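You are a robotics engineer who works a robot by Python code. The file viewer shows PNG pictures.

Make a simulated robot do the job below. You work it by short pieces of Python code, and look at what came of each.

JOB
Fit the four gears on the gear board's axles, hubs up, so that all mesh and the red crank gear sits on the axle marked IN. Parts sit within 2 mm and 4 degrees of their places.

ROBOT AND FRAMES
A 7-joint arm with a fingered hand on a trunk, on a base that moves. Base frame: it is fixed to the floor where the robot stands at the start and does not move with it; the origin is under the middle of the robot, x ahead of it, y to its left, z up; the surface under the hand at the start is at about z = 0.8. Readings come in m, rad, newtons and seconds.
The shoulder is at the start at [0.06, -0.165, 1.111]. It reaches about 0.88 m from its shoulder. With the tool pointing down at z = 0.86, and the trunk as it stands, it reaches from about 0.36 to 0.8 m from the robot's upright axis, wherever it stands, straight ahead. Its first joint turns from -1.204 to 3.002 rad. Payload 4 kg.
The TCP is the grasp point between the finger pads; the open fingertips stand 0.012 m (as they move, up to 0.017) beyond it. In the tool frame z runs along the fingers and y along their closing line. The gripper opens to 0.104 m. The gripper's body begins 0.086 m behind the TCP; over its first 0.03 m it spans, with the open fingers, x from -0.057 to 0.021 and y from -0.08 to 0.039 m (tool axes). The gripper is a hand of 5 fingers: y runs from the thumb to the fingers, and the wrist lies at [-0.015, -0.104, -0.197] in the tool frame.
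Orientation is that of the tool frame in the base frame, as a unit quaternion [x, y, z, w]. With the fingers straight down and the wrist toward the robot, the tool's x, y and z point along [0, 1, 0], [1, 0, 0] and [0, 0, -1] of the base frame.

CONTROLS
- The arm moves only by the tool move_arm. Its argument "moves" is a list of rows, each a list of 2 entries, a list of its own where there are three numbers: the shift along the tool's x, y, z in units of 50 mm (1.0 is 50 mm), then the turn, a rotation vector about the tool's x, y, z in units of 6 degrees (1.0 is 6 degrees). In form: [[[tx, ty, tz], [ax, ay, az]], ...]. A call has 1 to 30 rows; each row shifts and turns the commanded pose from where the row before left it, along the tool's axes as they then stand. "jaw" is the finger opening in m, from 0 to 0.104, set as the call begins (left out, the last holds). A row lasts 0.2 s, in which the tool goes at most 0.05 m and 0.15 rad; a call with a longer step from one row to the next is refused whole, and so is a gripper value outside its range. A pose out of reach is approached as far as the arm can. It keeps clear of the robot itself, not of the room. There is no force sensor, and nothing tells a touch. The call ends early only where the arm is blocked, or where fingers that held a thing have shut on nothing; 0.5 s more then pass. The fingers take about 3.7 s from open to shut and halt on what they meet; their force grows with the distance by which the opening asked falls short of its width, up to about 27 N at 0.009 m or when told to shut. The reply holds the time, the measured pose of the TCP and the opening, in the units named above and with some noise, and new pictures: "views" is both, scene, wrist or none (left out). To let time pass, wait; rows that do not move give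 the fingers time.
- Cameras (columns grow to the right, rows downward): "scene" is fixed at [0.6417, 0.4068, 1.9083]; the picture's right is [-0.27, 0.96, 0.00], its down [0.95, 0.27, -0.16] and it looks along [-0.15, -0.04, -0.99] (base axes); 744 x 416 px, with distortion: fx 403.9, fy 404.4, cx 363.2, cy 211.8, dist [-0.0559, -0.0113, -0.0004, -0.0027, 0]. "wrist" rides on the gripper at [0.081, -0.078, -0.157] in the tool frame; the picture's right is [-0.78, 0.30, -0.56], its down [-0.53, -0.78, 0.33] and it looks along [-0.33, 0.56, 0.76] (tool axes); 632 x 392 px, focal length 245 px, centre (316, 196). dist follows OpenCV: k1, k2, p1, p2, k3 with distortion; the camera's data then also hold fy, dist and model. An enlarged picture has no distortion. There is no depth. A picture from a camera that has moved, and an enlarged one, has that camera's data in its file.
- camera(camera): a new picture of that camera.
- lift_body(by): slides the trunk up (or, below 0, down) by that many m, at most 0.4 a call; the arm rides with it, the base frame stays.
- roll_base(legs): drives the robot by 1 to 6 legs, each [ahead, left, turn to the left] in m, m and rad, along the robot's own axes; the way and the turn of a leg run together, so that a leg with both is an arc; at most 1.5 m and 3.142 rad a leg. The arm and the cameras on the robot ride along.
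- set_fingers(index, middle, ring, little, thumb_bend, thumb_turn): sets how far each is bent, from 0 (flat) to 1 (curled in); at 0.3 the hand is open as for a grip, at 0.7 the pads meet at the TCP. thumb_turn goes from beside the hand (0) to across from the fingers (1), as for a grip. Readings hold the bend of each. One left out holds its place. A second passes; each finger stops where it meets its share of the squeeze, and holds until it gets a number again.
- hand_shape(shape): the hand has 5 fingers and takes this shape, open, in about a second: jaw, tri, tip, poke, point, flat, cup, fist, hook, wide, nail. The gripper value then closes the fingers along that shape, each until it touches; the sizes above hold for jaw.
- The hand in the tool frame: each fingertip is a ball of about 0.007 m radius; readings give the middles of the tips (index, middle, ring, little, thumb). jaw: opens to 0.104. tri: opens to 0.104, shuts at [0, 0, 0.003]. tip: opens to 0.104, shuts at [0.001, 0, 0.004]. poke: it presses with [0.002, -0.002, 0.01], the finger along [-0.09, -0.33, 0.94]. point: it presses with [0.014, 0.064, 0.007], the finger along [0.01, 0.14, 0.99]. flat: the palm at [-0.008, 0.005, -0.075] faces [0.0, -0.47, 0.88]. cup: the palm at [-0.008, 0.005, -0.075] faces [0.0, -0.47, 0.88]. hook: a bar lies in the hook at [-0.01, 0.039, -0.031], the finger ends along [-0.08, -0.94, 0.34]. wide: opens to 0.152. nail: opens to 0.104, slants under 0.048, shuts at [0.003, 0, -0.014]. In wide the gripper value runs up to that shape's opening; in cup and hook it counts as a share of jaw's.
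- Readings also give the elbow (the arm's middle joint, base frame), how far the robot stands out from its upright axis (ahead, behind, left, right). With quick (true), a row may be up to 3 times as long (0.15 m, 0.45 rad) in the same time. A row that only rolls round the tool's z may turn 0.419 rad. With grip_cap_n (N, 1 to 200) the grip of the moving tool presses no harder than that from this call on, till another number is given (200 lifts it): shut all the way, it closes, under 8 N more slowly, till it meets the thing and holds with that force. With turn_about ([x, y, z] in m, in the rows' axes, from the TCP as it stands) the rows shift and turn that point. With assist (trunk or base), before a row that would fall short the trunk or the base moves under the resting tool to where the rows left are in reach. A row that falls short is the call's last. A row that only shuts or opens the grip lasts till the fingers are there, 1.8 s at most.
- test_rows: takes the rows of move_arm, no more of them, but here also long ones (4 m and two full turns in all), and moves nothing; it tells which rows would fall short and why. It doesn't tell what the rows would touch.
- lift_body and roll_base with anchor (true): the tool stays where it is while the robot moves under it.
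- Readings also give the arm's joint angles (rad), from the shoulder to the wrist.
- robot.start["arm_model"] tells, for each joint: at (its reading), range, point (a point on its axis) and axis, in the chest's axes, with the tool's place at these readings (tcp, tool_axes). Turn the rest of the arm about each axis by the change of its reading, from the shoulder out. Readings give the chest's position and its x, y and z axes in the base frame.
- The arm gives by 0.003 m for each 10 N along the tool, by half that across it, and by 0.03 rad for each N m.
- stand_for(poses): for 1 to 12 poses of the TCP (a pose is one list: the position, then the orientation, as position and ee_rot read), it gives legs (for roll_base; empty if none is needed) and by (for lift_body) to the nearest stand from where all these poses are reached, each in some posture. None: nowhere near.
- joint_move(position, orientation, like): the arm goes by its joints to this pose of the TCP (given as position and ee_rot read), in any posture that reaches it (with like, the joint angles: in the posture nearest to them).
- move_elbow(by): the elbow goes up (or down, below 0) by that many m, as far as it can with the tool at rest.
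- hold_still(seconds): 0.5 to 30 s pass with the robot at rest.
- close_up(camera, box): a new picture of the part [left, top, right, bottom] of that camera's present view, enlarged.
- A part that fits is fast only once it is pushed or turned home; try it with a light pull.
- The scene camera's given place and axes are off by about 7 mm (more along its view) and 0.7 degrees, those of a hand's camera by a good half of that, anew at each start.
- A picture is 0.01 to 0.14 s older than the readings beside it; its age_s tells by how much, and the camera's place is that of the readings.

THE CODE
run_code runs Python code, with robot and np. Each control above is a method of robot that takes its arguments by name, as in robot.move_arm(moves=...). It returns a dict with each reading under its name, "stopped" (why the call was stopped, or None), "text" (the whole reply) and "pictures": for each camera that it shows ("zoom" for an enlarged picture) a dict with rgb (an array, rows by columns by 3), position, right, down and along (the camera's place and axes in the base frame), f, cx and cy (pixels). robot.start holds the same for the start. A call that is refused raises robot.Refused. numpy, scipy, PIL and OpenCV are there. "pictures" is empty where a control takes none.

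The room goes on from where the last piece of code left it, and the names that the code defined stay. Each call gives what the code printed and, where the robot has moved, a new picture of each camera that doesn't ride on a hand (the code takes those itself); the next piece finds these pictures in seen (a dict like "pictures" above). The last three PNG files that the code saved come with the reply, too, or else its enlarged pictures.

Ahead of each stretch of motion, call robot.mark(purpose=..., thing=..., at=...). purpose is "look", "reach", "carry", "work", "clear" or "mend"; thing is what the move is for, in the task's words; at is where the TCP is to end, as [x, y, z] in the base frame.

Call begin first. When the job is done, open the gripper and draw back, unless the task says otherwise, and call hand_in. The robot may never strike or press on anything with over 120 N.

Request:
begin()

```text
The code runs in /workdir/runs/start0.
t: 0.0
position: [0.3405, 0.1755, 1.2228]
ee_rot: [0.707, 0.707, -0.001, 0.0]
opening: 0.1036
shape: jaw
bend: [0.3, 0.3, 0.3, 0.3, 0.3, 0.97]
fingertips: [[0.0059, 0.058, 0.0032], [-0.0102, 0.0594, 0.0035], [-0.0282, 0.0592, -0.0001], [-0.0431, 0.0562, -0.0193], [-0.0003, -0.059, 0.0023]]
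joint angles: [2.29, -0.021, -1.213, 1.63, -1.471, 1.922, -1.461]
elbow: [0.3111, -0.1384, 1.3395]
trunk travel left (down, up): [-0.606, 0.304]
robot x, y, heading: [-0.0046, 0.0014, 0.002]
stands out: [0.416, 0.24, 0.24, 0.24]
chest position: [0.0017, 0.001, 1.1102]
chest axes: [[1.0, 0.0, -0.0019], [0.0, 1.0, 0.0004], [0.0019, -0.0004, 1.0]]
at 0 s; pictures: scene
```

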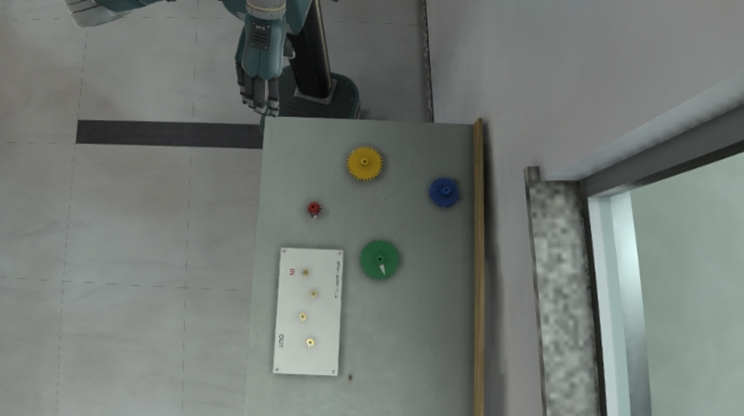

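```python
from PIL import Image
import json
print({k:v for k,v in robot.start.items() if k not in('pictures','text')})
p=robot.start['pictures']['scene']
print({k:v for k,v in p.items() if k!='rgb'})
def save(p,n): Image.fromarray(np.asarray(p['rgb']).astype(np.uint8)).save(n)
z1=robot.close_up(camera='scene',box=[250,235,374,385])['pictures']['zoom']
print({k:v for k,v in z1.items() if k!='rgb'}, z1['rgb'].shape)
z2=robot.close_up(camera='scene',box=[290,135,470,290])['pictures']['zoom']
save(z1,'z1.png');save(z2,'z2.png')
w=robot.camera(camera='wrist')['pictures']['wrist'];save(w,'w.png')
print({k:v for k,v in w.items() if k!='rgb'})
```

```text
{'stopped': None, 't': 0.0, 'position': [0.3405, 0.1755, 1.2228], 'ee_rot': [0.707, 0.707, -0.001, 0.0], 'opening': 0.1036, 'shape': 'jaw', 'bend': [0.3, 0.3, 0.3, 0.3, 0.3, 0.97], 'fingertips': [[0.0059, 0.058, 0.0032], [-0.0102, 0.0594, 0.0035], [-0.0282, 0.0592, -0.0001], [-0.0431, 0.0562, -0.0193], [-0.0003, -0.059, 0.0023]], 'joint angles': [2.29, -0.021, -1.213, 1.63, -1.471, 1.922, -1.461], 'elbow': [0.3111, -0.1384, 1.3395], 'trunk travel left (down, up)': [-0.606, 0.304], 'robot x, y, heading': [-0.0046, 0.0014, 0.002], 'stands out': [0.416, 0.24, 0.24, 0.24], 'chest position': [0.0017, 0.001, 1.1102], 'chest axes': [[1.0, 0.0, -0.0019], [0.0, 1.0, 0.0004], [0.0019, -0.0004, 1.0]], 'arm_model': {'at': [2.28935, -0.02025, -1.21335, 1.62979, -1.47201, 1.92073, -1.46032], 'range': [[-1.15192, 2.96706], [-0.40143, 2.56563], [-2.56563, 2.56563], [0.03491, 2.51327], [-2.86234, 2.86234], [-2.00713, 2.00713], [-3.00197, 3.00197]], 'point': [[0.0579, -0.0946, 0.0001], [0.0579, -0.1646, 0.0001], [0.1345, -0.1625, 0.0674], [0.3084, -0.1389, 0.2294], [0.2935, -0.0417, 0.2644], [0.2306, 0.1615, 0.3102], [0.2639, 0.1614, 0.2664]],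 'axis': [[0.0, -1.0, 0.0004], [0.6598, -0.0003, -0.7514], [0.7513, 0.0205, 0.6596], [-0.6128, -0.3495, 0.7088], [-0.289, 0.9339, 0.2107], [-0.7924, -0.1098, -0.6001], [0.6038, -0.0005, -0.7971]], 'slides': [False, False, False, False, False, False, False], 'tcp': [0.3356, 0.1764, 0.1132], 'tool_axes': [[0.0007, 1.0, -0.0001], [1.0, -0.0007, 0.0025], [0.0025, -0.0001, -1.0]]}}
{'position': array([0.6417, 0.4068, 1.9083]), 'right': array([-0.2709,  0.9626,  0.    ]), 'down': array([ 0.9504,  0.2675, -0.1588]), 'along': array([-0.1529, -0.043 , -0.9873]), 'f': 403.9, 'cx': 363.2, 'cy': 211.8, 'fy': 404.4, 'dist': array([-0.0559, -0.0113, -0.0004, -0.0027,  0.    ]), 'model': 'radial', 'age_s': 0.118}
{'position': array([0.6417, 0.4068, 1.9083]), 'right': array([-0.2709,  0.9626,  0.    ]), 'down': array([ 0.9504,  0.2675, -0.1588]), 'along': array([-0.1529, -0.043 , -0.9873]), 'f': 1104.6, 'cx': 513.4, 'cy': -63.4, 'age_s': 0.118} (417, 744, 3)
{'position': array([0.2617, 0.2572, 1.3796]), 'right': array([ 0.2964, -0.7763,  0.5564]), 'down': array([-0.7772, -0.5346, -0.3319]), 'along': array([ 0.5551, -0.334 , -0.7618]), 'f': 245.2, 'cx': 316.0, 'cy': 196.0, 'age_s': 0.125}
at 0 s; pictures: z1.png, z2.png, w.png
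```

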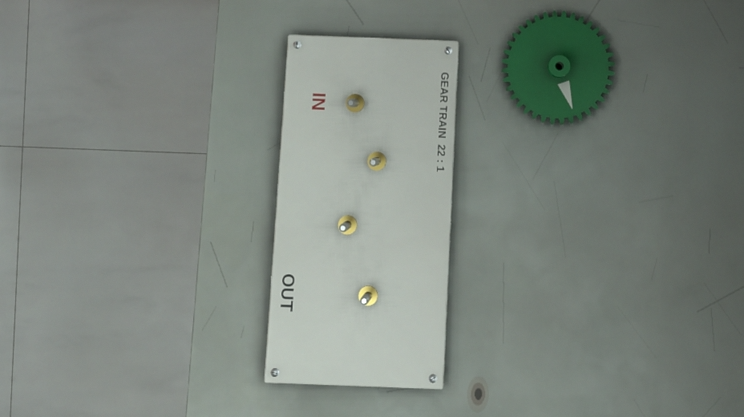

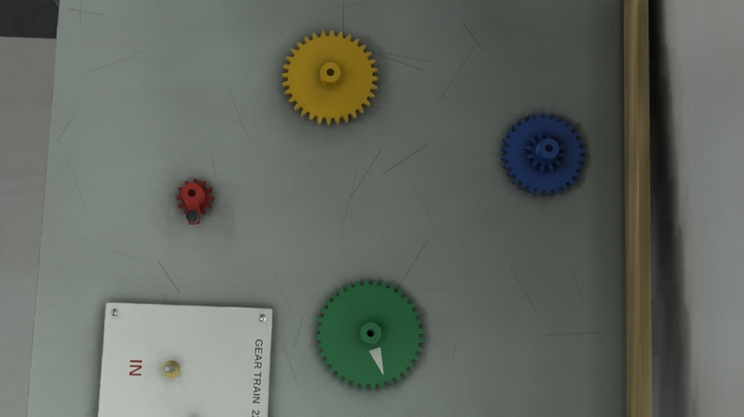

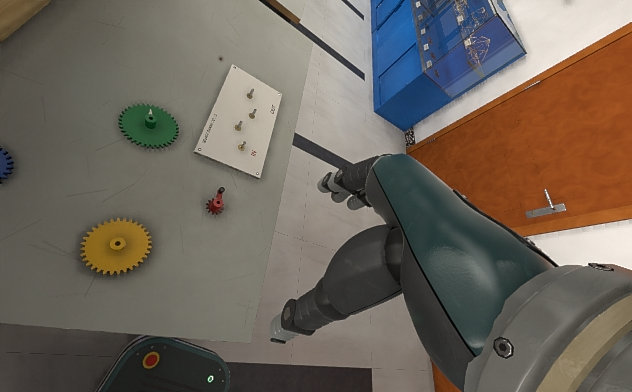

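```python
def zoom(cam,cx,cy,w):
    h=w*(416/744 if cam=='scene' else 392/632)
    return robot.close_up(camera=cam,box=[cx-w/2,cy-h/2,cx+w/2,cy+h/2])['pictures']['zoom']
def mont(ps,n,cols=2):
    ims=[np.asarray(p['rgb'] if isinstance(p,dict) else p).astype(np.uint8) for p in ps]
    H=max(i.shape[0] for i in ims);W=max(i.shape[1] for i in ims)
    rows=(len(ims)+cols-1)//cols
    M=np.zeros((H*rows,W*cols,3),np.uint8)
    for k,i in enumerate(ims):
        M[(k//cols)*H:(k//cols)*H+i.shape[0],(k%cols)*W:(k%cols)*W+i.shape[1]]=i
    Image.fromarray(M).save(n)
S={};W0={}
for n,(x,y) in dict(red=(314,210),yel=(365,163),blu=(444,192),gre=(380,260)).items():
    S[n]=zoom('scene',x,y,90)
mont(S.values(),'a.png')
for n,(x,y,w_) in dict(red=(217,200,80),yel=(117,246,110),blu=(40,165,80),gre=(149,126,100)).items():
    W0[n]=zoom('wrist',x,y,w_)
mont(W0.values(),'b.png')
S['ax1']=zoom('scene',310,283,90);S['ax2']=zoom('scene',310,330,90)
W0['ax1']=zoom('wrist',243,135,80);W0['ax2']=zoom('wrist',248,103,80)
mont([S['ax1'],S['ax2'],W0['ax1'],W0['ax2']],'c.png')
print([ (p['rgb'].shape,p['f']) for p in list(S.values())+list(W0.values())])
```

```text
[((417, 744, 3), 3334.9), ((417, 744, 3), 3330.3), ((417, 744, 3), 3300.5), ((417, 744, 3), 3324.1), ((417, 744, 3), 3305.7), ((417, 744, 3), 3269.4), ((392, 632, 3), 1937.0), ((392, 632, 3), 1408.7), ((392, 632, 3), 1937.0), ((392, 632, 3), 1549.6), ((392, 632, 3), 1937.0), ((392, 632, 3), 1937.0)]
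at 0 s; pictures: a.png, b.png, c.png
```

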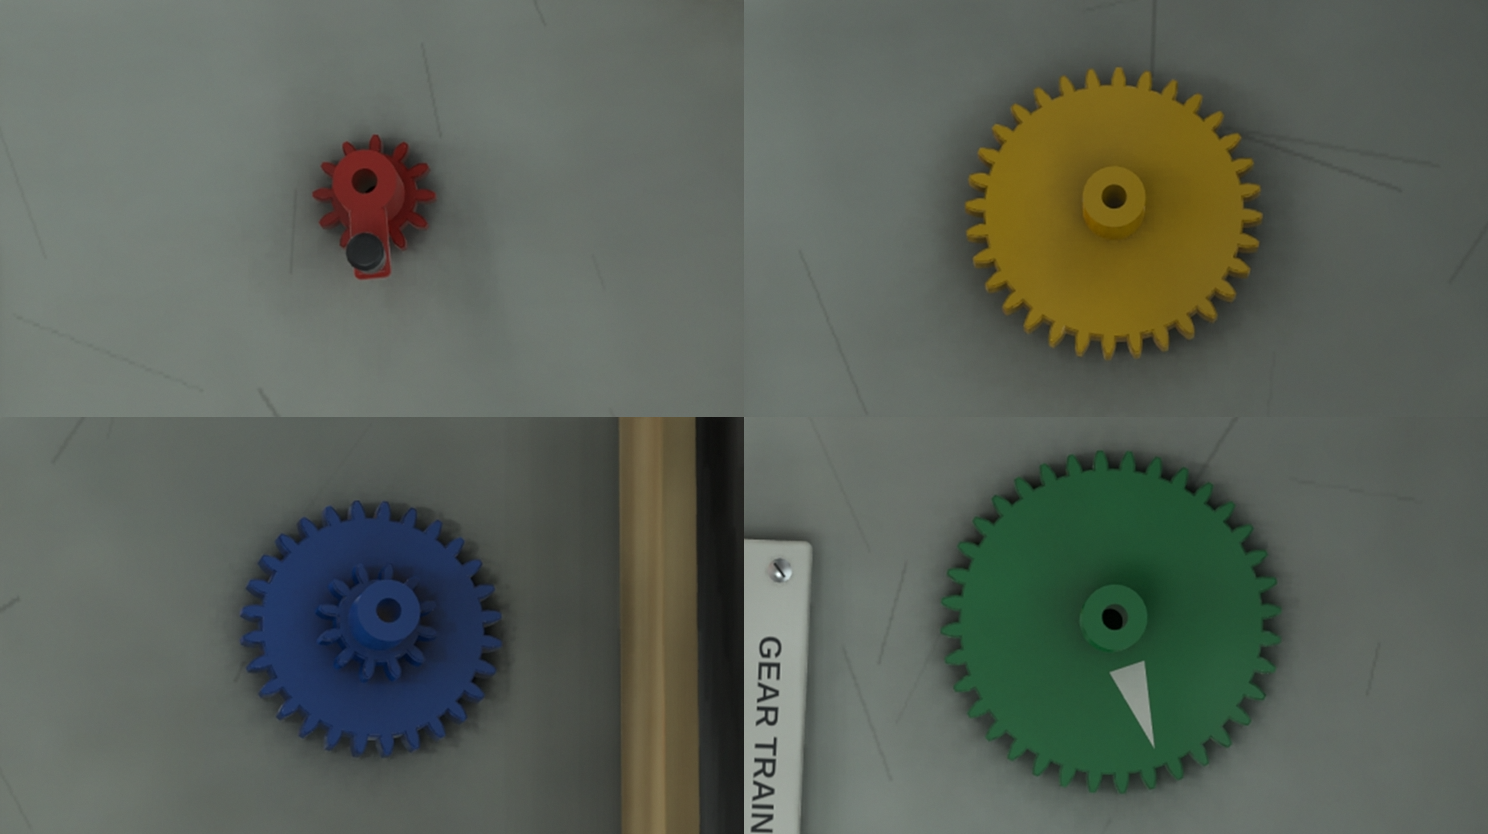

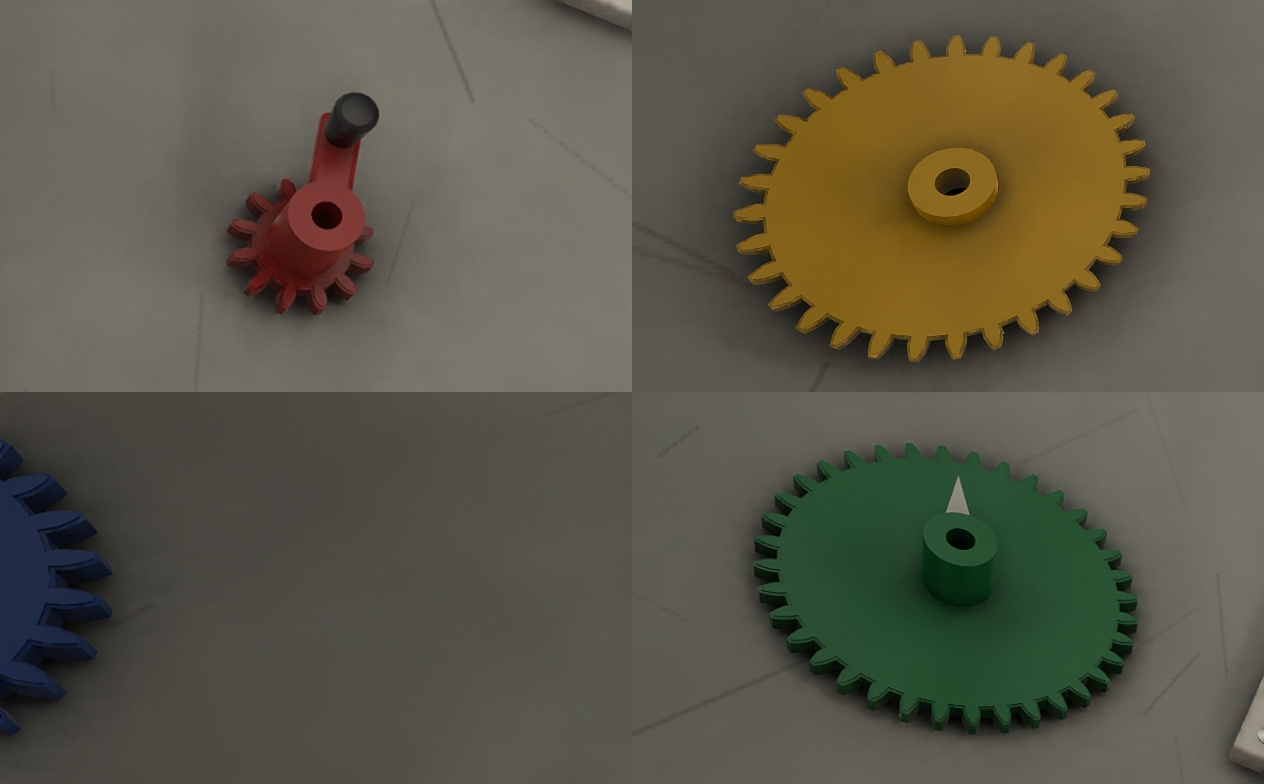

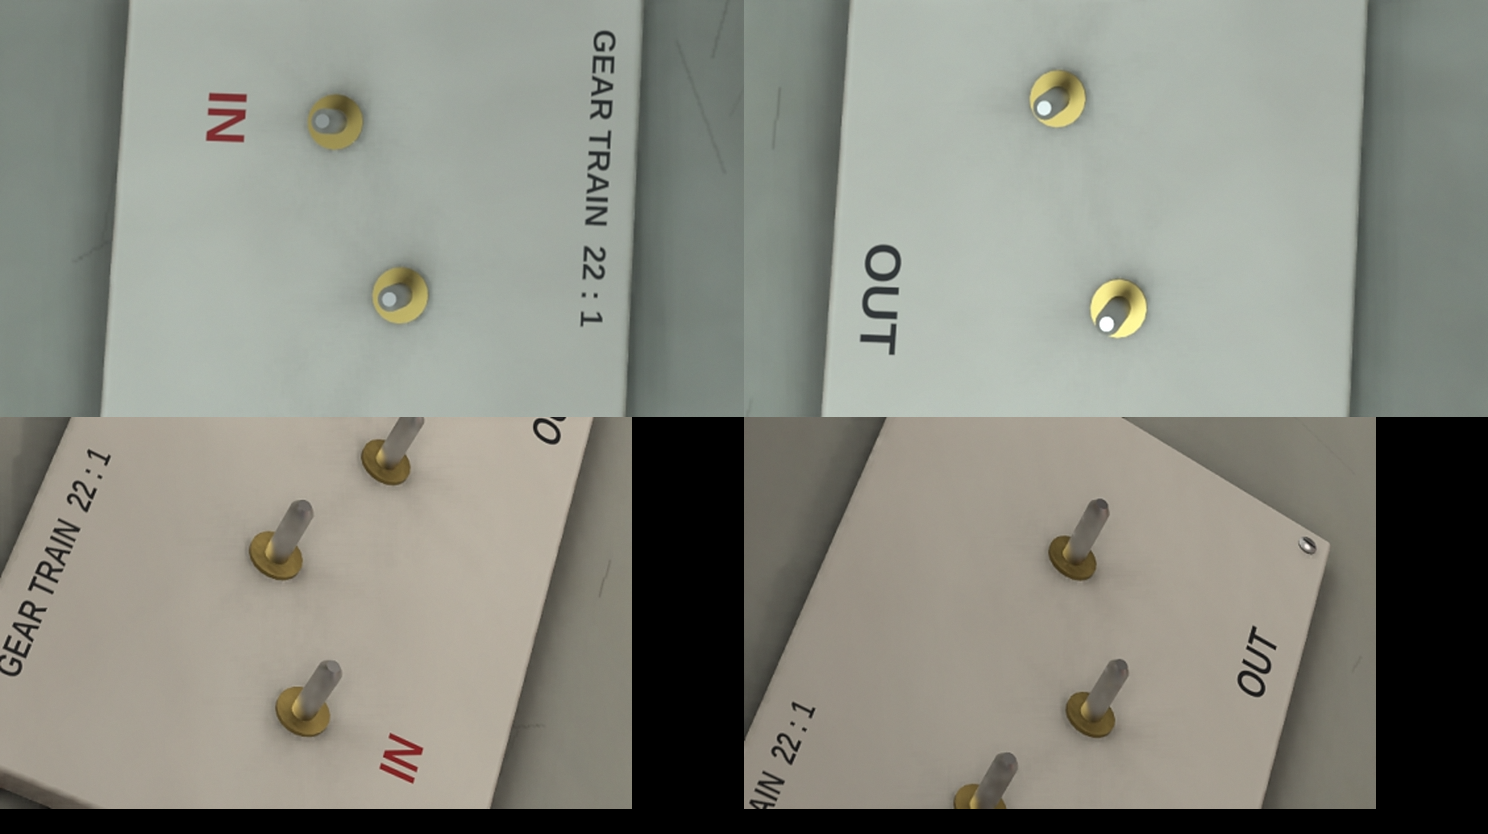

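```python
import cv2
from scipy.spatial.transform import Rotation as Rot
np.set_printoptions(precision=4,suppress=True,linewidth=160)
def camR(p):
    R=np.array([p['right'],p['down'],p['along']]).T
    u,s,vt=np.linalg.svd(R);return u@vt
def nrm(p,u,v):
    if 'dist' in p:
        K=np.array([[p['f'],0,p['cx']],[0,p['fy'],p['cy']],[0,0,1]])
        x=cv2.undistortPoints(np.array([[[u,v]]],float),K,np.array(p['dist']))[0,0]
        return np.array([x[0],x[1],1])
    return np.array([(u-p['cx'])/p['f'],(v-p['cy'])/p['f'],1])
def ray0(p,u,v):
    d=camR(p)@nrm(p,u,v);return np.array(p['position']),d/np.linalg.norm(d)
def atz0(p,u,v,z):
    o,d=ray0(p,u,v);return o+d*(z-o[2])/d[2]
def tri(rs):
    A=np.zeros((3,3));b=np.zeros(3)
    for o,d in rs:
        M=np.eye(3)-np.outer(d,d);A+=M;b+=M@o
    x=np.linalg.solve(A,b)
    return x,[round(float(np.linalg.norm(np.cross(x-o,d))),4) for o,d in rs]
sc0=robot.start['pictures']['scene'];w0=w
for n,s,ww in [('red',(364,181),(326,215)),('yel',(1114-744,196),(952-632,182)),('gre',(1115-744,617-417),(960-632,538-392))]:
    print(n,tri([ray0(S[n],*s),ray0(W0[n],*ww)]))
for n,s,ww in [('ax1',(322,121),(331,666-417)),('ax1',(389,299),(303,506-417)),('ax2',(1044-744,108),(1118-744,665-417)),('ax2',(1106-744,324),(1100-744,504-417)),
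   ('ax1',(335,122),(303,710-417)),('ax1',(400,295),(276,554-417)),('ax2',(1057-744,98),(1091-744,713-417)),('ax2',(1118-744,308),(1073-744,556-417))]:
    print(n,tri([ray0(S[n],*s),ray0(W0[n],*ww)]))
print('blu',atz0(S['blu'],388,610-417,0.84))
for q in [(265,117),(475,124),(245,415),(475,415),(281,248),(344,250),(338,376),(273,373)]: print(q,atz0(sc0,*q,0.8))
print(robot.start['text'])
```

```text
red (array([0.4963, 0.2299, 0.825 ]), [0.0059, 0.0059])
yel (array([0.3355, 0.3324, 0.833 ]), [0.007, 0.007])
gre (array([0.5827, 0.442 , 0.8341]), [0.0054, 0.0054])
ax1 (array([0.6724, 0.2585, 0.8374]), [0.0049, 0.0049])
ax1 (array([0.72  , 0.2951, 0.8388]), [0.0045, 0.0045])
ax2 (array([0.786 , 0.2851, 0.8383]), [0.0044, 0.0044])
ax2 (array([0.8435, 0.3231, 0.8401]), [0.004, 0.004])
ax1 (array([0.6725, 0.2583, 0.8078]), [0.0047, 0.0047])
ax1 (array([0.7199, 0.295 , 0.8093]), [0.0045, 0.0045])
ax2 (array([0.7857, 0.2847, 0.8098]), [0.0041, 0.0041])
ax2 (array([0.8432, 0.3228, 0.811 ]), [0.0038, 0.0038])
blu [0.3578 0.561  0.84  ]
(265, 117) [0.2793 0.009  0.8   ]
(475, 124) [0.1336 0.6017 0.8   ]
(245, 415) [1.0722 0.2074 0.8   ]
(475, 415) [0.9101 0.7884 0.8   ]
(281, 248) [0.6279 0.1687 0.8   ]
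(344, 250) [0.5862 0.3366 0.8   ]
(338, 376) [0.9091 0.4136 0.8   ]
(273, 373) [0.949  0.2465 0.8   ]
t: 0.0
position: [0.3405, 0.1755, 1.2228]
ee_rot: [0.707, 0.707, -0.001, 0.0]
opening: 0.1036
shape: jaw
bend: [0.3, 0.3, 0.3, 0.3, 0.3, 0.97]
fingertips: [[0.0059, 0.058, 0.0032], [-0.0102, 0.0594, 0.0035], [-0.0282, 0.0592, -0.0001], [-0.0431, 0.0562, -0.0193], [-0.0003, -0.059, 0.0023]]
joint angles: [2.29, -0.021, -1.213, 1.63, -1.471, 1.922, -1.461]
elbow: [0.3111, -0.1384, 1.3395]
trunk travel left (down, up): [-0.606, 0.304]
robot x, y, heading: [-0.0046, 0.0014, 0.002]
stands out: [0.416, 0.24, 0.24, 0.24]
chest position: [0.0017, 0.001, 1.1102]
chest axes: [[1.0, 0.0, -0.0019], [0.0, 1.0, 0.0004], [0.0019, -0.0004, 1.0]]
at 0 s; pictures: none, as the robot has not moved
```

```python
r=robot.camera(camera='wrist');print(r.keys());print(r['text'])
P=[];Q=[]
for i in range(10):
    r=robot.camera(camera='wrist');p=r['pictures']['wrist'];P.append(p['position']);Q.append(Rot.from_matrix(camR(p)@camR(w0).T).as_rotvec())
print(np.array(P));print(np.array(Q))
def Rdown(yaw):
    c,s=np.cos(np.radians(yaw)),np.sin(np.radians(yaw))
    return np.array([[-s,c,0],[c,s,0],[0,0,-1]]).T
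def quat(R): return Rot.from_matrix(R).as_quat().tolist()
poses=[[0.358,0.561,0.83]+quat(Rdown(125)),[0.3355,0.3324,0.83]+quat(Rdown(140)),[0.583,0.442,0.83]+quat(Rdown(140)),[0.496,0.23,0.83]+quat(Rdown(140)),
 [0.672,0.258,0.83]+quat(Rdown(140)),[0.843,0.323,0.83]+quat(Rdown(160)),[0.786,0.285,0.83]+quat(Rdown(110))]
print(robot.stand_for(poses=poses)['text'])
print([m for m in dir(robot) if not m.startswith('_')])
```

```text
dict_keys(['stopped', 'text', 'taken', 'pictures'])
taken
[[0.2617 0.2572 1.3796]
 [0.2617 0.2572 1.3796]
 [0.2617 0.2572 1.3796]
 [0.2617 0.2572 1.3796]
 [0.2617 0.2572 1.3796]
 [0.2617 0.2572 1.3796]
 [0.2617 0.2572 1.3796]
 [0.2617 0.2572 1.3796]
 [0.2617 0.2572 1.3796]
 [0.2617 0.2572 1.3796]]
[[0. 0. 0.]
 [0. 0. 0.]
 [0. 0. 0.]
 [0. 0. 0.]
 [0. 0. 0.]
 [0. 0. 0.]
 [0. 0. 0.]
 [0. 0. 0.]
 [0. 0. 0.]
 [0. 0. 0.]]
legs: [[0.6, 0.075, 0.0], [0.0, 0.0, 1.571]]
by: 0.2
['Refused', 'start']
at 0 s; pictures: scene
```

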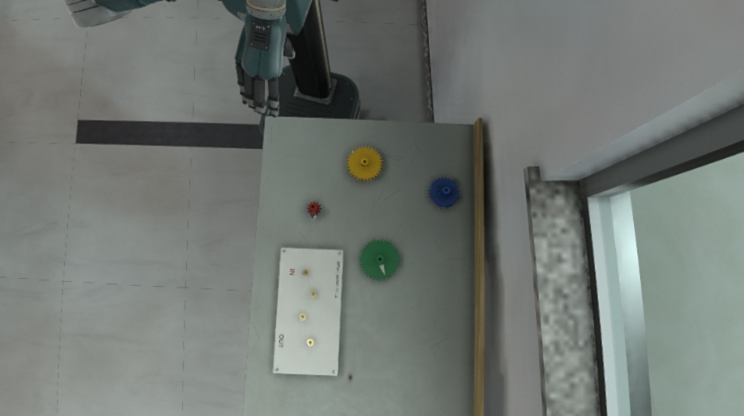

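```python
from scipy.optimize import least_squares
AM=robot.start['arm_model']
q0=np.array(AM['at']);QR=np.array(AM['range']);PT=np.array(AM['point']);AX=np.array(AM['axis']);AX/=np.linalg.norm(AX,axis=1)[:,None]
def fk(q,full=False):
    R=np.eye(3);t=np.zeros(3);pts=[]
    for i in range(7):
        pts.append(R@PT[i]+t)
        Ri=cv2.Rodrigues(AX[i]*(q[i]-q0[i]))[0]
        t=t+R@(PT[i]-Ri@PT[i]);R=R@Ri
    out=(R@np.array(AM['tcp'])+t,R@np.array(AM['tool_axes']).T)
    return out+(np.array(pts),) if full else out
def Rz(d): return Rot.from_euler('z',d,degrees=True).as_matrix()
def ik(p,R,stand,cz=1.11,qi=None):
    Rb=Rz(stand[2]);pl=Rb.T@(np.array(p)-[stand[0],stand[1],cz]);Rl=Rb.T@R
    qi=q0 if qi is None else qi
    def f(q):
        a,b=fk(q);return np.r_[(a-pl)*10,cv2.Rodrigues(b@Rl.T)[0].ravel()*2,(q-qi)*0.01]
    s=least_squares(f,np.clip(qi,QR[:,0]+.051,QR[:,1]-.051),bounds=(QR[:,0]+.05,QR[:,1]-.05))
    return s.x,np.linalg.norm(s.fun[:3])/10,np.linalg.norm(s.fun[3:6])/2
C0=np.array([0.279,0.009]);U=np.array([0.970,0.242]);V=np.array([-0.242,0.970])
G=dict(blu=[0.358,0.561],yel=[0.3355,0.3324],gre=[0.583,0.442],red=[0.496,0.23],a1=[0.672,0.258],a2=[0.72,0.295],a3=[0.786,0.285],a4=[0.843,0.323])
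for (u,v,h) in [(0.25,-0.29,104),(0.33,-0.29,104)]:
    st=list(C0+u*U+v*V)+[h];print(st)
    for n,g in G.items():
        ok=[]
        for yaw in range(30,211,15):
            q,e,er=ik(g+[0.83],Rdown(yaw),st)
            if e<0.001 and er<0.005: ok.append((yaw,round(float(np.min(np.minimum(q-QR[:,0],QR[:,1]-q))),2)))
        print(n,ok)
mont([zoom('scene',300,80,240),zoom('wrist',190,330,200)],'a.png')
```

```text
[np.float64(0.5916800000000001), np.float64(-0.2118), 104]
blu []
yel [(30, 0.12), (45, 0.21), (60, 0.3), (75, 0.38), (90, 0.47), (105, 0.55), (120, 0.62), (135, 0.68), (150, 0.37)]
gre [(30, 0.32), (45, 0.43), (60, 0.57), (75, 0.63), (90, 0.62), (105, 0.69), (120, 0.56), (135, 0.07)]
red [(30, 0.11), (45, 0.14), (60, 0.21), (75, 0.31), (90, 0.33), (105, 0.29), (120, 0.28), (135, 0.31), (150, 0.36), (165, 0.13)]
a1 [(30, 0.12), (45, 0.2), (60, 0.21), (75, 0.16), (90, 0.14), (105, 0.16), (120, 0.2), (135, 0.27)]
a2 [(30, 0.19), (45, 0.3), (60, 0.29), (75, 0.25), (90, 0.25), (105, 0.28), (120, 0.33), (135, 0.1)]
a3 [(30, 0.24), (45, 0.28), (60, 0.24), (75, 0.22), (90, 0.24), (105, 0.29), (120, 0.3), (150, 0.06), (165, 0.05)]
a4 [(30, 0.35), (45, 0.42), (60, 0.39), (75, 0.39), (90, 0.42), (105, 0.48), (120, 0.05), (135, 0.12), (150, 0.05)]
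[np.float64(0.66928), np.float64(-0.19244), 104]
blu []
yel [(60, 0.05), (75, 0.13), (90, 0.23), (105, 0.31), (120, 0.39), (135, 0.45), (150, 0.42)]
gre [(30, 0.28), (45, 0.38), (60, 0.51), (75, 0.65), (90, 0.63), (105, 0.65), (120, 0.75), (135, 0.31)]
red [(30, 0.11), (45, 0.15), (60, 0.21), (75, 0.3), (90, 0.42), (105, 0.43), (120, 0.41), (135, 0.41), (150, 0.44), (165, 0.37)]
a1 [(30, 0.09), (45, 0.14), (60, 0.23), (75, 0.21), (90, 0.17), (105, 0.15), (120, 0.17), (135, 0.22), (150, 0.29)]
a2 [(30, 0.13), (45, 0.21), (60, 0.31), (75, 0.25), (90, 0.22), (105, 0.23), (120, 0.26), (135, 0.32), (150, 0.05)]
a3 [(30, 0.15), (45, 0.24), (60, 0.2), (75, 0.16), (90, 0.16), (105, 0.18), (120, 0.23), (135, 0.22)]
a4 [(30, 0.24), (45, 0.35), (60, 0.3), (75, 0.28), (90, 0.29), (105, 0.33), (120, 0.37)]
Traceback (most recent call last):
  File "code5", line 31, in <module>
    mont([zoom('scene',300,80,240),zoom('wrist',190,330,200)],'a.png')
                                   ~~~~^^^^^^^^^^^^^^^^^^^^^
  File "code2", line 4, in zoom
    return robot.close_up(camera=cam,box=[cx-w/2,cy-h/2,cx+w/2,cy+h/2])['pictures']['zoom']
           ~~~~~~~~~~~~~~^^^^^^^^^^^^^^^^^^^^^^^^^^^^^^^^^^^^^^^^^^^^^^
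Refused: 392.0253164556962 is not a number from 0 to 392
at 0 s; pictures: 030_zoom.png
```

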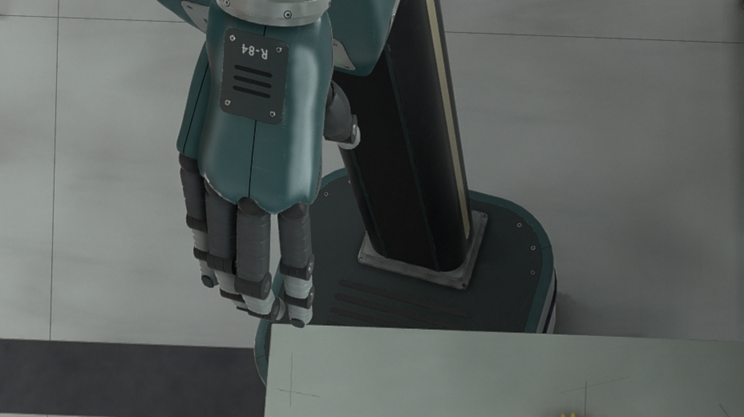

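```python
qm=QR.mean(1)
def ik2(p,R,stand,cz=1.11,qi=None):
    Rb=Rz(stand[2]);pl=Rb.T@(np.array(p)-[stand[0],stand[1],cz]);Rl=Rb.T@R
    qi=q0 if qi is None else qi
    def f(q):
        a,b=fk(q);m=np.minimum(q-QR[:,0],QR[:,1]-q)
        return np.r_[(a-pl)*30,cv2.Rodrigues(b@Rl.T)[0].ravel()*6,(q-qi)*0.005,0.05*np.maximum(0,0.6-m)]
    s=least_squares(f,np.clip(qi,QR[:,0]+.051,QR[:,1]-.051),bounds=(QR[:,0]+.05,QR[:,1]-.05),max_nfev=60)
    return s.x,np.linalg.norm(s.fun[:3])/30,np.linalg.norm(s.fun[3:6])/6
for (u,v,h) in [(0.25,-0.32,134),(0.25,-0.33,149),(0.33,-0.33,149)]:
    st=list(C0+u*U+v*V)+[h];print(st)
    for n,g in G.items():
        ok=[]
        for yaw in range(30,211,20):
            q,e,er=ik2(g+[0.83],Rdown(yaw),st)
            if e<0.001 and er<0.005: ok.append((yaw,round(float(np.min(np.minimum(q-QR[:,0],QR[:,1]-q))),2)))
        print(n,ok)
```

```text
[np.float64(0.59894), np.float64(-0.2409), 134]
blu [(70, 0.51), (90, 0.64), (110, 0.57)]
yel [(30, 0.3), (50, 0.38), (70, 0.46), (90, 0.6), (110, 0.53), (130, 0.54), (150, 0.43)]
gre [(30, 0.35), (50, 0.47), (70, 0.6), (90, 0.58), (110, 0.6), (130, 0.23)]
red [(30, 0.25), (50, 0.25), (70, 0.21), (90, 0.13), (110, 0.09), (130, 0.12), (150, 0.19)]
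a1 [(30, 0.11), (50, 0.1), (110, 0.08), (130, 0.17), (150, 0.29), (170, 0.28), (190, 0.22), (210, 0.16)]
a2 [(30, 0.25), (50, 0.2), (70, 0.16), (90, 0.17), (110, 0.23), (130, 0.25), (150, 0.33), (170, 0.28), (190, 0.25), (210, 0.15)]
a3 [(30, 0.25), (50, 0.18), (70, 0.17), (90, 0.21), (110, 0.29), (130, 0.31), (150, 0.3), (170, 0.26), (190, 0.27), (210, 0.13)]
a4 [(30, 0.41), (50, 0.35), (70, 0.35), (90, 0.31), (110, 0.33), (130, 0.34), (150, 0.35), (170, 0.37), (190, 0.32), (210, 0.15)]
[np.float64(0.6013600000000001), np.float64(-0.2506), 149]
blu [(50, 0.46), (70, 0.57), (90, 0.59), (110, 0.6)]
yel [(30, 0.26), (50, 0.32), (70, 0.42), (90, 0.57), (110, 0.56), (130, 0.61), (150, 0.5)]
gre [(30, 0.3), (50, 0.44), (70, 0.55), (90, 0.56), (110, 0.38), (130, 0.14), (170, 0.38), (190, 0.38), (210, 0.24)]
red [(30, 0.1), (50, 0.12), (70, 0.11), (130, 0.06), (150, 0.14), (170, 0.26), (190, 0.27), (210, 0.19)]
a1 [(30, 0.15), (50, 0.06), (110, 0.1), (130, 0.18), (150, 0.23), (170, 0.24), (190, 0.27), (210, 0.18)]
a2 [(30, 0.26), (50, 0.18), (70, 0.16), (90, 0.18), (110, 0.15), (130, 0.2), (150, 0.26), (170, 0.3), (190, 0.33), (210, 0.2)]
a3 [(30, 0.25), (50, 0.2), (70, 0.12), (90, 0.05), (110, 0.06), (130, 0.18), (150, 0.26), (170, 0.33), (190, 0.26), (210, 0.1)]
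a4 [(30, 0.29), (50, 0.21), (70, 0.13), (90, 0.09), (130, 0.28), (150, 0.37), (170, 0.43), (190, 0.26), (210, 0.07)]
[np.float64(0.67896), np.float64(-0.23124), 149]
blu [(70, 0.51), (90, 0.6), (110, 0.71), (130, 0.13)]
yel [(30, 0.26), (50, 0.34), (70, 0.43), (90, 0.56), (110, 0.61), (130, 0.56), (150, 0.56)]
gre [(30, 0.27), (50, 0.39), (70, 0.57), (90, 0.54), (110, 0.6), (130, 0.38), (170, 0.32), (190, 0.31), (210, 0.24)]
red [(30, 0.2), (50, 0.2), (70, 0.22), (90, 0.15), (110, 0.1), (130, 0.1), (150, 0.16), (170, 0.26), (190, 0.27), (210, 0.14)]
a1 [(30, 0.16), (50, 0.06), (130, 0.07), (150, 0.18), (170, 0.29), (190, 0.26), (210, 0.23)]
a2 [(30, 0.23), (50, 0.13), (70, 0.08), (90, 0.07), (110, 0.13), (130, 0.22), (150, 0.28), (170, 0.28), (190, 0.28), (210, 0.22)]
a3 [(30, 0.16), (50, 0.09), (70, 0.06), (90, 0.09), (110, 0.09), (130, 0.15), (150, 0.21), (170, 0.26), (190, 0.29), (210, 0.17)]
a4 [(30, 0.3), (50, 0.24), (70, 0.2), (90, 0.11), (110, 0.12), (130, 0.22), (150, 0.28), (170, 0.34), (190, 0.31), (210, 0.15)]
at 0 s; pictures: none, as the robot has not moved
```

```python
from scipy.ndimage import map_coordinates, gaussian_filter
def proj0(p,X):
    c=(np.atleast_2d(X)-p['position'])@camR(p)
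    return np.c_[p['cx']+p['f']*c[:,0]/c[:,2],p['cy']+p['f']*c[:,1]/c[:,2]]
def sat(p):
    a=np.asarray(p['rgb']).astype(float);return (a.max(2)-a.min(2))/(a.max(2)+10)
for n,c,z in [('red',(374,195),0.81),('yel',(370,211),0.82),('blu',(371,212),0.81),('gre',(367,205),0.81)]:
    X=atz0(S[n],*c,z);im=sat(S[n])
    th=np.linspace(0,2*np.pi,1440,endpoint=False);rr=np.arange(0.012,0.062,0.0002)
    pts=X+np.stack([np.outer(np.cos(th),rr),np.outer(np.sin(th),rr),np.zeros((1440,len(rr)))],-1).reshape(-1,3)
    uv=proj0(S[n],pts);m=(map_coordinates(im,[uv[:,1],uv[:,0]],order=1)>0.33).reshape(1440,-1)
    r=np.array([rr[np.nonzero(k)[0].max()] if k.any() else 0.012 for k in m])
    F=np.abs(np.fft.rfft(r-r.mean()));print(n,np.argsort(-F)[:3],np.percentile(r,[5,97]))
A=[atz0(S[n],*s,0.809) for n,s in [('ax1',(335,122)),('ax1',(400,295)),('ax2',(313,98)),('ax2',(374,308))]]
print(A,np.linalg.norm(np.diff(A,axis=0),axis=1))
```

```text
red [12  2  3] [0.0142 0.028 ]
yel [32  1 31] [0.0442 0.051 ]
blu [28 27  1] [0.0378 0.0448]
gre [36 35  1] [0.0492 0.0564]
[array([0.6735, 0.2538, 0.809 ]), array([0.7211, 0.2905, 0.809 ]), array([0.7868, 0.2805, 0.809 ]), array([0.8446, 0.3189, 0.809 ])] [0.0602 0.0664 0.0694]
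at 0 s; pictures: none, as the robot has not moved
```

```python
def rows_from(p,R,wps):
    out=[]
    for (p2,R2) in wps:
        p2=np.array(p2,float)
        out.append([(R.T@(p2-p)/0.05).tolist(),(np.degrees(Rot.from_matrix(R.T@R2).as_rotvec())/6).tolist()])
        p,R=p2,R2
    return out
p_s=np.array(robot.start['position']);R_s=Rot.from_quat(robot.start['ee_rot']).as_matrix()
def dry(st,seq,dz=0):
    Rb=Rz(st[2]);w_=[(Rb.T@(np.array(G[n]+[z-dz])-[st[0],st[1],0]),Rb.T@Rdown(y)) for n,z,y in seq]
    return robot.test_rows(moves=rows_from(p_s,R_s,w_))['text']
def pp(a,y): return [(a,0.89,y),(a,0.825,y),(a,0.89,y)]
for (u,v,h) in [(0.25,-0.325,134),(0.2,-0.32,129),(0.2,-0.335,144)]:
    st=list(C0+u*U+v*V)+[h];print(st)
    print(dry(st,pp('gre',130)+pp('a4',182)+pp('blu',105)+pp('a2',130)))
    print(dry(st,pp('gre',110)+pp('a4',110)+pp('blu',105)+pp('a2',120)))
    print(dry(st,pp('a2',120)+pp('yel',120)+pp('a3',120)+pp('red',110)+pp('a1',120)))
```

```text
[np.float64(0.6001500000000001), np.float64(-0.24574999999999997), 134]
would fall short: row 4, 5, 6, 7 (row 4: joint 7 at its end (1 is at the shoulder); short by 0.261 m and 0.838 rad; another posture of the arm reaches the last pose; with assist the robot looks for a place from which the rows are in reach)
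fingertips at the last pose, as now bent (base frame): [[0.362, -0.459, 0.886], [0.362, -0.476, 0.885], [0.361, -0.493, 0.889], [0.358, -0.508, 0.908], [0.245, -0.457, 0.887]]
every row is in reach
fingertips at the last pose, as now bent (base frame): [[0.362, -0.469, 0.886], [0.359, -0.486, 0.885], [0.355, -0.502, 0.889], [0.349, -0.516, 0.908], [0.247, -0.446, 0.887]]
would fall short: row 1, 2, 3, 4 (row 1: joint 4 at its end (1 is at the shoulder); short by 0.417 m and 0.14 rad; another posture of the arm reaches the last pose; with assist the robot looks for a place from which the rows are in reach)
fingertips at the last pose, as now bent (base frame): [[0.369, -0.409, 0.886], [0.365, -0.426, 0.885], [0.361, -0.442, 0.889], [0.356, -0.456, 0.908], [0.254, -0.386, 0.887]]
[np.float64(0.55044), np.float64(-0.253), 129]
would fall short: row 4, 5, 6, 7, 10, 11, 12 (row 4: joint 7 at its end (1 is at the shoulder); short by 0.281 m and 0.908 rad; another posture of the arm reaches the last pose; with assist the robot looks for a place from which the rows are in reach)
fingertips at the last pose, as now bent (base frame): [[0.375, -0.469, 0.886], [0.377, -0.486, 0.885], [0.377, -0.503, 0.889], [0.375, -0.518, 0.908], [0.259, -0.477, 0.887]]
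would fall short: row 4, 5, 6 (row 4: joint 7 at its end (1 is at the shoulder); short by 0.036 m and 0.0 rad; another posture of the arm reaches the last pose; with assist the robot looks for a place from which the rows are in reach)
fingertips at the last pose, as now bent (base frame): [[0.376, -0.479, 0.886], [0.374, -0.496, 0.885], [0.372, -0.513, 0.889], [0.367, -0.527, 0.908], [0.259, -0.466, 0.887]]
would fall short: row 1, 2, 3, 4, 7, 8, 9 (row 1: joint 4 at its end (1 is at the shoulder); short by 0.422 m and 0.087 rad; another posture of the arm reaches the last pose; with assist the robot looks for a place from which the rows are in reach)
fingertips at the last pose, as now bent (base frame): [[0.377, -0.418, 0.886], [0.376, -0.435, 0.885], [0.373, -0.452, 0.889], [0.369, -0.467, 0.908], [0.261, -0.406, 0.887]]
[np.float64(0.5540700000000001), np.float64(-0.26755), 144]
would fall short: row 1, 2, 3, 4, 5, 6, 7, 10, 11, 12 (row 1: joint 7 at its end (1 is at the shoulder); short by 0.024 m and 0.0 rad; another posture of the arm reaches the last pose; with assist the robot looks for a place from which the rows are in reach)
fingertips at the last pose, as now bent (base frame): [[0.252, -0.56, 0.886], [0.249, -0.577, 0.885], [0.245, -0.593, 0.889], [0.24, -0.607, 0.908], [0.138, -0.537, 0.887]]
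would fall short: row 4, 5, 6, 7, 10, 12 (row 4: joint 7 at its end (1 is at the shoulder); short by 0.072 m and 0.017 rad; another posture of the arm reaches the last pose; with assist the robot looks for a place from which the rows are in reach)
fingertips at the last pose, as now bent (base frame): [[0.25, -0.57, 0.886], [0.244, -0.586, 0.885], [0.237, -0.601, 0.889], [0.229, -0.614, 0.908], [0.141, -0.528, 0.887]]
would fall short: row 1, 2, 3, 4, 7, 8, 9, 10 (row 1: the arm would meet the robot's body; short by 0.664 m and 0.332 rad; another posture of the arm reaches the last pose; with assist the robot looks for a place from which the rows are in reach)
fingertips at the last pose, as now bent (base frame): [[0.267, -0.512, 0.886], [0.261, -0.528, 0.885], [0.254, -0.543, 0.889], [0.246, -0.556, 0.908], [0.158, -0.469, 0.887]]
at 0 s; pictures: scene
```

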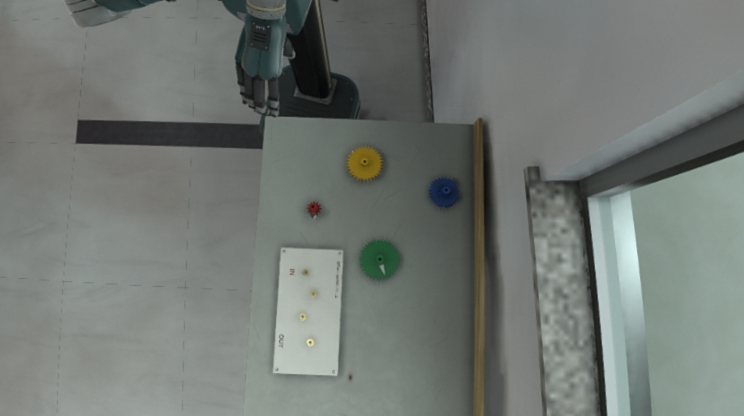

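```python
from scipy.spatial.transform import Slerp
def sim(st,seq,cz=1.11,q=None,verbose=True):
    q=q0.copy() if q is None else q
    a,b=fk(q);Rb=Rz(st[2]);p=Rb@a+[st[0],st[1],cz];R=Rb@b
    for n,z,y in seq:
        p2=np.array(G[n]+[z]);R2=Rdown(y);sl=Slerp([0,1],Rot.from_matrix([R,R2]))
        for s in np.linspace(0,1,7)[1:]:
            q,e,er=ik2(p+(p2-p)*s,sl(s).as_matrix(),st,cz,q)
        p,R=p2,R2
        print(' ',n,y,np.round(q,2),'m %.2f e %.3f %.3f'%(np.min(np.minimum(q-QR[:,0],QR[:,1]-q)),e,er),'elb',np.round(fk(q,1)[2][3]+[0,0,cz],2))
    return q
seq=[('gre',.825,110),('a4',.84,90),('blu',.83,110),('a2',.85,95),('yel',.83,115),('a3',.85,95),('red',.83,105),('a1',.85,95)]
for (u,v,h,cz) in [(0.25,-0.325,134,1.11),(0.25,-0.325,134,1.2),(0.2,-0.315,124,1.16)]:
    st=list(C0+u*U+v*V)+[h];print(st,cz);sim(st,seq,cz)
st=list(C0+.25*U-.325*V)+[134]
qf=q0+[0,0,0,0,np.pi,-2*q0[5],np.pi]
seq2=[('gre',.825,140),('a4',.84,182),('blu',.83,110),('a2',.85,130),('yel',.83,130),('a3',.85,130),('red',.83,105),('a1',.85,130)]
sim(st,seq2,1.16,qf);print();sim(st,seq2,1.25);
```

```text
[np.float64(0.6001500000000001), np.float64(-0.24574999999999997), 134] 1.11
  gre 110 [ 1.75  1.49 -2.03  1.77 -2.15  0.85 -2.17] m 0.54 e 0.000 0.000 elb [ 0.1  -0.5   1.11]
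  a4 90 [ 0.99  2.23 -1.6   2.1  -2.22  0.54 -1.99] m 0.33 e 0.000 0.000 elb [-0.1  -0.45  1.22]
  blu 110 [ 1.4   0.69 -1.5   0.78 -2.02  0.91 -2.48] m 0.52 e 0.000 0.000 elb [ 0.33 -0.37  1.07]
  a2 95 [ 1.34  2.07 -1.67  2.34 -2.34  0.98 -1.9 ] m 0.18 e 0.000 0.000 elb [-0.08 -0.47  1.14]
  yel 115 [ 1.62  0.89 -1.89  1.78 -2.27  1.14 -1.68] m 0.59 e 0.000 0.000 elb [ 0.29 -0.42  1.12]
  a3 95 [ 1.14  2.25 -1.62  2.29 -2.28  0.71 -1.99] m 0.22 e 0.000 0.000 elb [-0.12 -0.44  1.19]
  red 105 [ 1.63  1.31 -1.98  2.4  -2.47  1.41 -1.38] m 0.11 e 0.000 0.000 elb [ 0.16 -0.49  1.11]
  a1 95 [ 1.77  2.02 -1.98  2.46 -2.41  1.26 -1.87] m 0.05 e 0.003 0.011 elb [-0.07 -0.48  1.08]
[np.float64(0.6001500000000001), np.float64(-0.24574999999999997), 134] 1.2
  gre 110 [ 1.48  1.39 -2.01  1.66 -2.34  0.65 -1.95] m 0.52 e 0.000 0.000 elb [ 0.14 -0.5   1.18]
  a4 90 [ 1.44  2.14 -2.06  1.99 -2.49  0.6  -1.95] m 0.37 e 0.000 0.000 elb [-0.11 -0.46  1.21]
  blu 110 [ 1.37  0.58 -1.86  0.58 -1.73  0.64 -2.48] m 0.52 e 0.000 0.000 elb [ 0.35 -0.33  1.14]
  a2 95 [ 1.44  1.95 -2.05  2.23 -2.67  0.86 -1.67] m 0.19 e 0.000 0.000 elb [-0.05 -0.49  1.2 ]
  yel 115 [ 1.5   0.82 -2.    1.67 -2.42  1.   -1.53] m 0.44 e 0.000 0.000 elb [ 0.3  -0.4   1.17]
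  a3 95 [ 1.49  2.16 -2.09  2.19 -2.6   0.71 -1.91] m 0.27 e 0.000 0.000 elb [-0.12 -0.46  1.2 ]
  red 105 [ 1.35  1.22 -1.99  2.27 -2.73  1.31 -1.24] m 0.13 e 0.000 0.000 elb [ 0.19 -0.48  1.16]
  a1 95 [ 1.33  1.83 -2.01  2.36 -2.78  1.03 -1.44] m 0.08 e 0.000 0.000 elb [-0.01 -0.5   1.21]
[np.float64(0.54923), np.float64(-0.24814999999999998), 124] 1.16
  gre 110 [ 1.58  1.3  -2.    1.65 -2.18  0.68 -2.17] m 0.57 e 0.000 0.000 elb [ 0.17 -0.49  1.15]
  a4 90 [ 1.2   2.   -1.75  1.95 -2.25  0.55 -2.14] m 0.57 e 0.000 0.000 elb [-0.06 -0.48  1.2 ]
  blu 110 [ 1.43  0.48 -1.83  0.63 -1.73  0.71 -2.56] m 0.44 e 0.000 0.000 elb [ 0.36 -0.3   1.11]
  a2 95 [ 1.58  1.9  -1.98  2.21 -2.44  0.9  -1.98] m 0.31 e 0.000 0.000 elb [-0.04 -0.49  1.15]
  yel 115 [ 1.57  0.75 -1.98  1.74 -2.35  1.01 -1.64] m 0.52 e 0.000 0.000 elb [ 0.32 -0.38  1.15]
  a3 95 [ 1.43  2.06 -1.88  2.15 -2.33  0.71 -2.16] m 0.36 e 0.000 0.000 elb [-0.08 -0.47  1.17]
  red 105 [ 1.47  1.21 -1.98  2.33 -2.63  1.28 -1.4 ] m 0.19 e 0.000 0.000 elb [ 0.19 -0.48  1.14]
  a1 95 [ 1.52  1.82 -1.98  2.36 -2.57  1.03 -1.75] m 0.16 e 0.000 0.000 elb [-0.01 -0.5   1.16]
  gre 140 [ 1.59  1.47 -2.01  1.57  1.58 -0.5  -0.01] m 0.56 e 0.000 0.000 elb [ 0.11 -0.5   1.15]
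  a4 182 [ 1.63  1.99 -1.97  1.44  2.28 -1.19 -1.64] m 0.57 e 0.000 0.000 elb [-0.06 -0.48  1.14]
  blu 110 [ 1.47  0.63 -1.94  0.7   1.43 -0.69  0.71] m 0.63 e 0.000 0.000 elb [ 0.34 -0.35  1.13]
  a2 130 [ 1.43  2.09 -1.88  2.13  1.23 -0.54  0.24] m 0.38 e 0.000 0.000 elb [-0.09 -0.47  1.17]
  yel 130 [ 1.58  0.91 -1.98  1.73  0.83 -0.85  1.27] m 0.58 e 0.000 0.000 elb [ 0.28 -0.42  1.15]
  a3 130 [ 1.07  2.18 -1.75  2.06  1.72 -0.27 -0.21] m 0.39 e 0.000 0.000 elb [-0.1  -0.45  1.24]
  red 105 [ 1.22  1.29 -1.71  2.34  0.5  -1.39  1.77] m 0.17 e 0.000 0.000 elb [ 0.16 -0.49  1.12]
  a1 130 [ 0.98  2.01 -1.61  2.29  0.75 -0.45  0.9 ] m 0.22 e 0.000 0.000 elb [-0.05 -0.48  1.23]

  gre 140 [ 1.7   1.26 -2.52  1.45 -1.58  0.12 -2.95] m 0.05 e 0.002 0.031 elb [ 0.18 -0.48  1.25]
  a4 182 [-0.73  1.88 -0.76  1.29 -2.58 -0.98 -2.6 ] m 0.28 e 0.000 0.000 elb [ 0.13 -0.49  1.31]
  blu 110 [-1.1   2.52  0.06  1.36 -0.47 -0.06 -2.95] m 0.05 e 0.143 0.211 elb [ 0.31 -0.36  1.36]
  a2 130 [-1.04  2.37 -0.69  1.99 -1.03 -0.89 -2.95] m 0.05 e 0.000 0.000 elb [ 0.27 -0.41  1.36]
  yel 130 [-1.1   2.52  0.16  1.69 -0.74 -0.15 -2.95] m 0.05 e 0.078 0.259 elb [ 0.31 -0.36  1.36]
  a3 130 [-0.89  2.19 -0.86  1.92 -1.23 -0.87 -2.95] m 0.05 e 0.000 0.000 elb [ 0.21 -0.45  1.36]
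  red 105 [-1.1   2.52 -0.15  2.14 -0.31 -0.72 -2.95] m 0.05 e 0.031 0.308 elb [ 0.31 -0.37  1.36]
  a1 130 [-1.1   2.52 -0.63  2.12 -0.9  -0.96 -2.95] m 0.05 e 0.006 0.044 elb [ 0.3  -0.37  1.36]
at 0 s; pictures: none, as the robot has not moved
```

```python
def zoom(cam,cx,cy,w):
    Wd,Hd=(744,416) if cam=='scene' else (632,392)
    h=w*Hd/Wd
    cx=min(max(cx,w/2+.01),Wd-w/2-.01);cy=min(max(cy,h/2+.01),Hd-h/2-.01)
    return robot.close_up(camera=cam,box=[cx-w/2,cy-h/2,cx+w/2,cy+h/2])['pictures']['zoom']
# landmarks (rough), enlarged from both cameras before the drive
LM={f'w{i+1}':A[i].copy() for i in range(4)}
for i in range(4): LM[f't{i+1}']=A[i]+[0,0,0.029]
for n,uv in dict(s1=(297,45),s2=(448,50),s3=(432,378),s4=(275,372)).items(): LM[n]=atz0(z1,*uv,0.808)
LM['red']=atz0(S['red'],364,181,0.835);LM['yel']=atz0(S['yel'],370,196,0.835);LM['blu']=atz0(S['blu'],388,193,0.835);LM['gre']=atz0(S['gre'],371,200,0.827)
VIEWS={}
def shoot(name,names=None,wd=105):
    full=robot.camera(camera='wrist')['pictures']['wrist'];v={'full':full}
    for n in (names or ['w1','w2','w3','w4','s1','s2','s3','s4','red','yel','blu','gre']):
        X=LM[n]+([0,0,0.014] if n[0]=='w' else [0,0,-0.012] if len(n)==3 else 0)
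        c=(X-full['position'])@camR(full)
        if c[2]<0.03: continue
        uv=proj0(full,X)[0]
        if -5<uv[0]<637 and -5<uv[1]<397:
            ww=wd
            if n in('yel','blu','gre'): ww=min(420,max(wd,0.125*245*np.linalg.norm(c)/c[2]**2*1.5))
            v[n]=zoom('wrist',*uv,ww)
    VIEWS[name]=v;return v
v=shoot('v0');print(v.keys())
for n,uv in dict(s1=(284,251),s2=(340,253),s3=(334,372),s4=(277,370)).items(): S[n]=zoom('scene',*uv,90)
robot.mark(purpose='reach',thing='green gear',at=[0.583,0.442,0.825])
r=robot.roll_base(legs=[[0.008,-0.366,1.047]]);print(r['text'])
v=shoot('v1');print(v.keys());save(v['full'],'w.png')
```

```text
dict_keys(['full', 'w1', 'w2', 'w3', 'w4', 's1', 's2', 's3', 's4', 'red', 'yel', 'gre'])
t: 3.1
position: [0.1948, 0.0901, 1.2232]
ee_rot: [0.253, 0.967, -0.001, -0.001]
opening: 0.1036
shape: jaw
bend: [0.3, 0.3, 0.3, 0.3, 0.3, 0.97]
fingertips: [[0.0059, 0.058, 0.0032], [-0.0102, 0.0594, 0.0035], [-0.0282, 0.0592, -0.0001], [-0.0431, 0.0562, -0.0193], [-0.0003, -0.059, 0.0023]]
joint angles: [2.29, -0.021, -1.213, 1.628, -1.471, 1.92, -1.461]
elbow: [0.4541, -0.0879, 1.3382]
trunk travel left (down, up): [-0.606, 0.304]
robot x, y, heading: [0.1825, -0.2946, 1.06]
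stands out: [0.416, 0.24, 0.24, 0.24]
chest position: [0.1833, -0.2922, 1.1107]
chest axes: [[0.4881, 0.8728, -0.0018], [-0.8728, 0.4881, 0.0004], [0.0012, 0.0014, 1.0]]
dict_keys(['full', 'w1', 'w2', 'w3', 'w4', 's1', 's2', 's3', 's4', 'red', 'yel', 'blu', 'gre'])
at 3 s; pictures: scene, w.png
```

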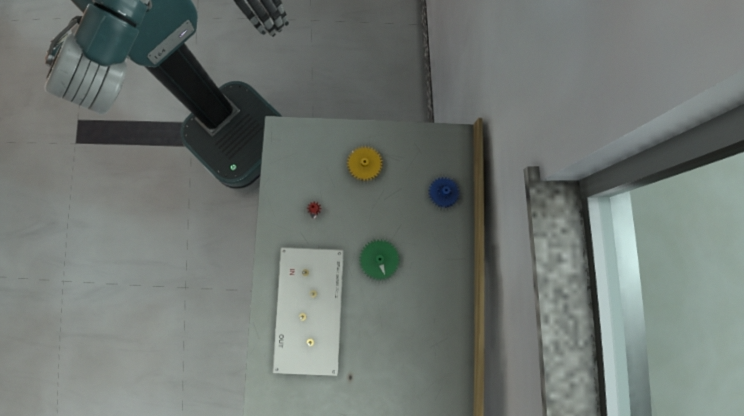

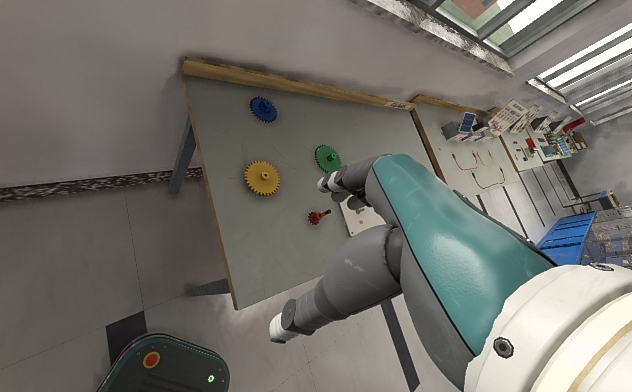

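```python
print('leg foot',atz0(VIEWS['v1']['full'],186,290,0.0))
def leg_to(r,x,y,h):
    x0,y0,h0=r['robot x, y, heading'];dh=np.radians(h)-h0
    d=np.array([x-x0,y-y0]);a=np.arctan2(d[1],d[0])-h0-dh/2
    L=np.linalg.norm(d)*((dh/2)/np.sin(dh/2) if abs(dh)>1e-4 else 1)
    return [float(L*np.cos(a)),float(L*np.sin(a)),float(dh)]
lg=leg_to(r,0.58,-0.245,130);print(lg)
r=robot.roll_base(legs=[lg]);print(r['text'])
v=shoot('v2');print(v.keys());save(v['full'],'w.png')
```

```text
leg foot [0.2694 0.0903 0.    ]
[0.012980217484324754, -0.4258602077797555, 1.2089280275926284]
t: 6.6
position: [0.2275, -0.0939, 1.2214]
ee_rot: [-0.336, 0.942, -0.001, 0.001]
opening: 0.1036
shape: jaw
bend: [0.3, 0.3, 0.3, 0.3, 0.3, 0.97]
fingertips: [[0.0059, 0.058, 0.0032], [-0.0102, 0.0594, 0.0035], [-0.0282, 0.0592, -0.0001], [-0.0431, 0.0562, -0.0193], [-0.0003, -0.059, 0.0023]]
joint angles: [2.29, -0.021, -1.213, 1.628, -1.471, 1.92, -1.461]
elbow: [0.4918, 0.0832, 1.3395]
trunk travel left (down, up): [-0.606, 0.304]
robot x, y, heading: [0.5774, -0.247, 2.256]
stands out: [0.417, 0.24, 0.24, 0.24]
chest position: [0.5786, -0.2444, 1.1109]
chest axes: [[-0.634, 0.7733, -0.002], [-0.7733, -0.634, 0.0], [-0.0012, 0.0015, 1.0]]
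cut short: leg 1
dict_keys(['full', 'w1', 'w2', 's1', 's2', 'red', 'yel', 'blu', 'gre'])
at 7 s; pictures: scene, w.png
```

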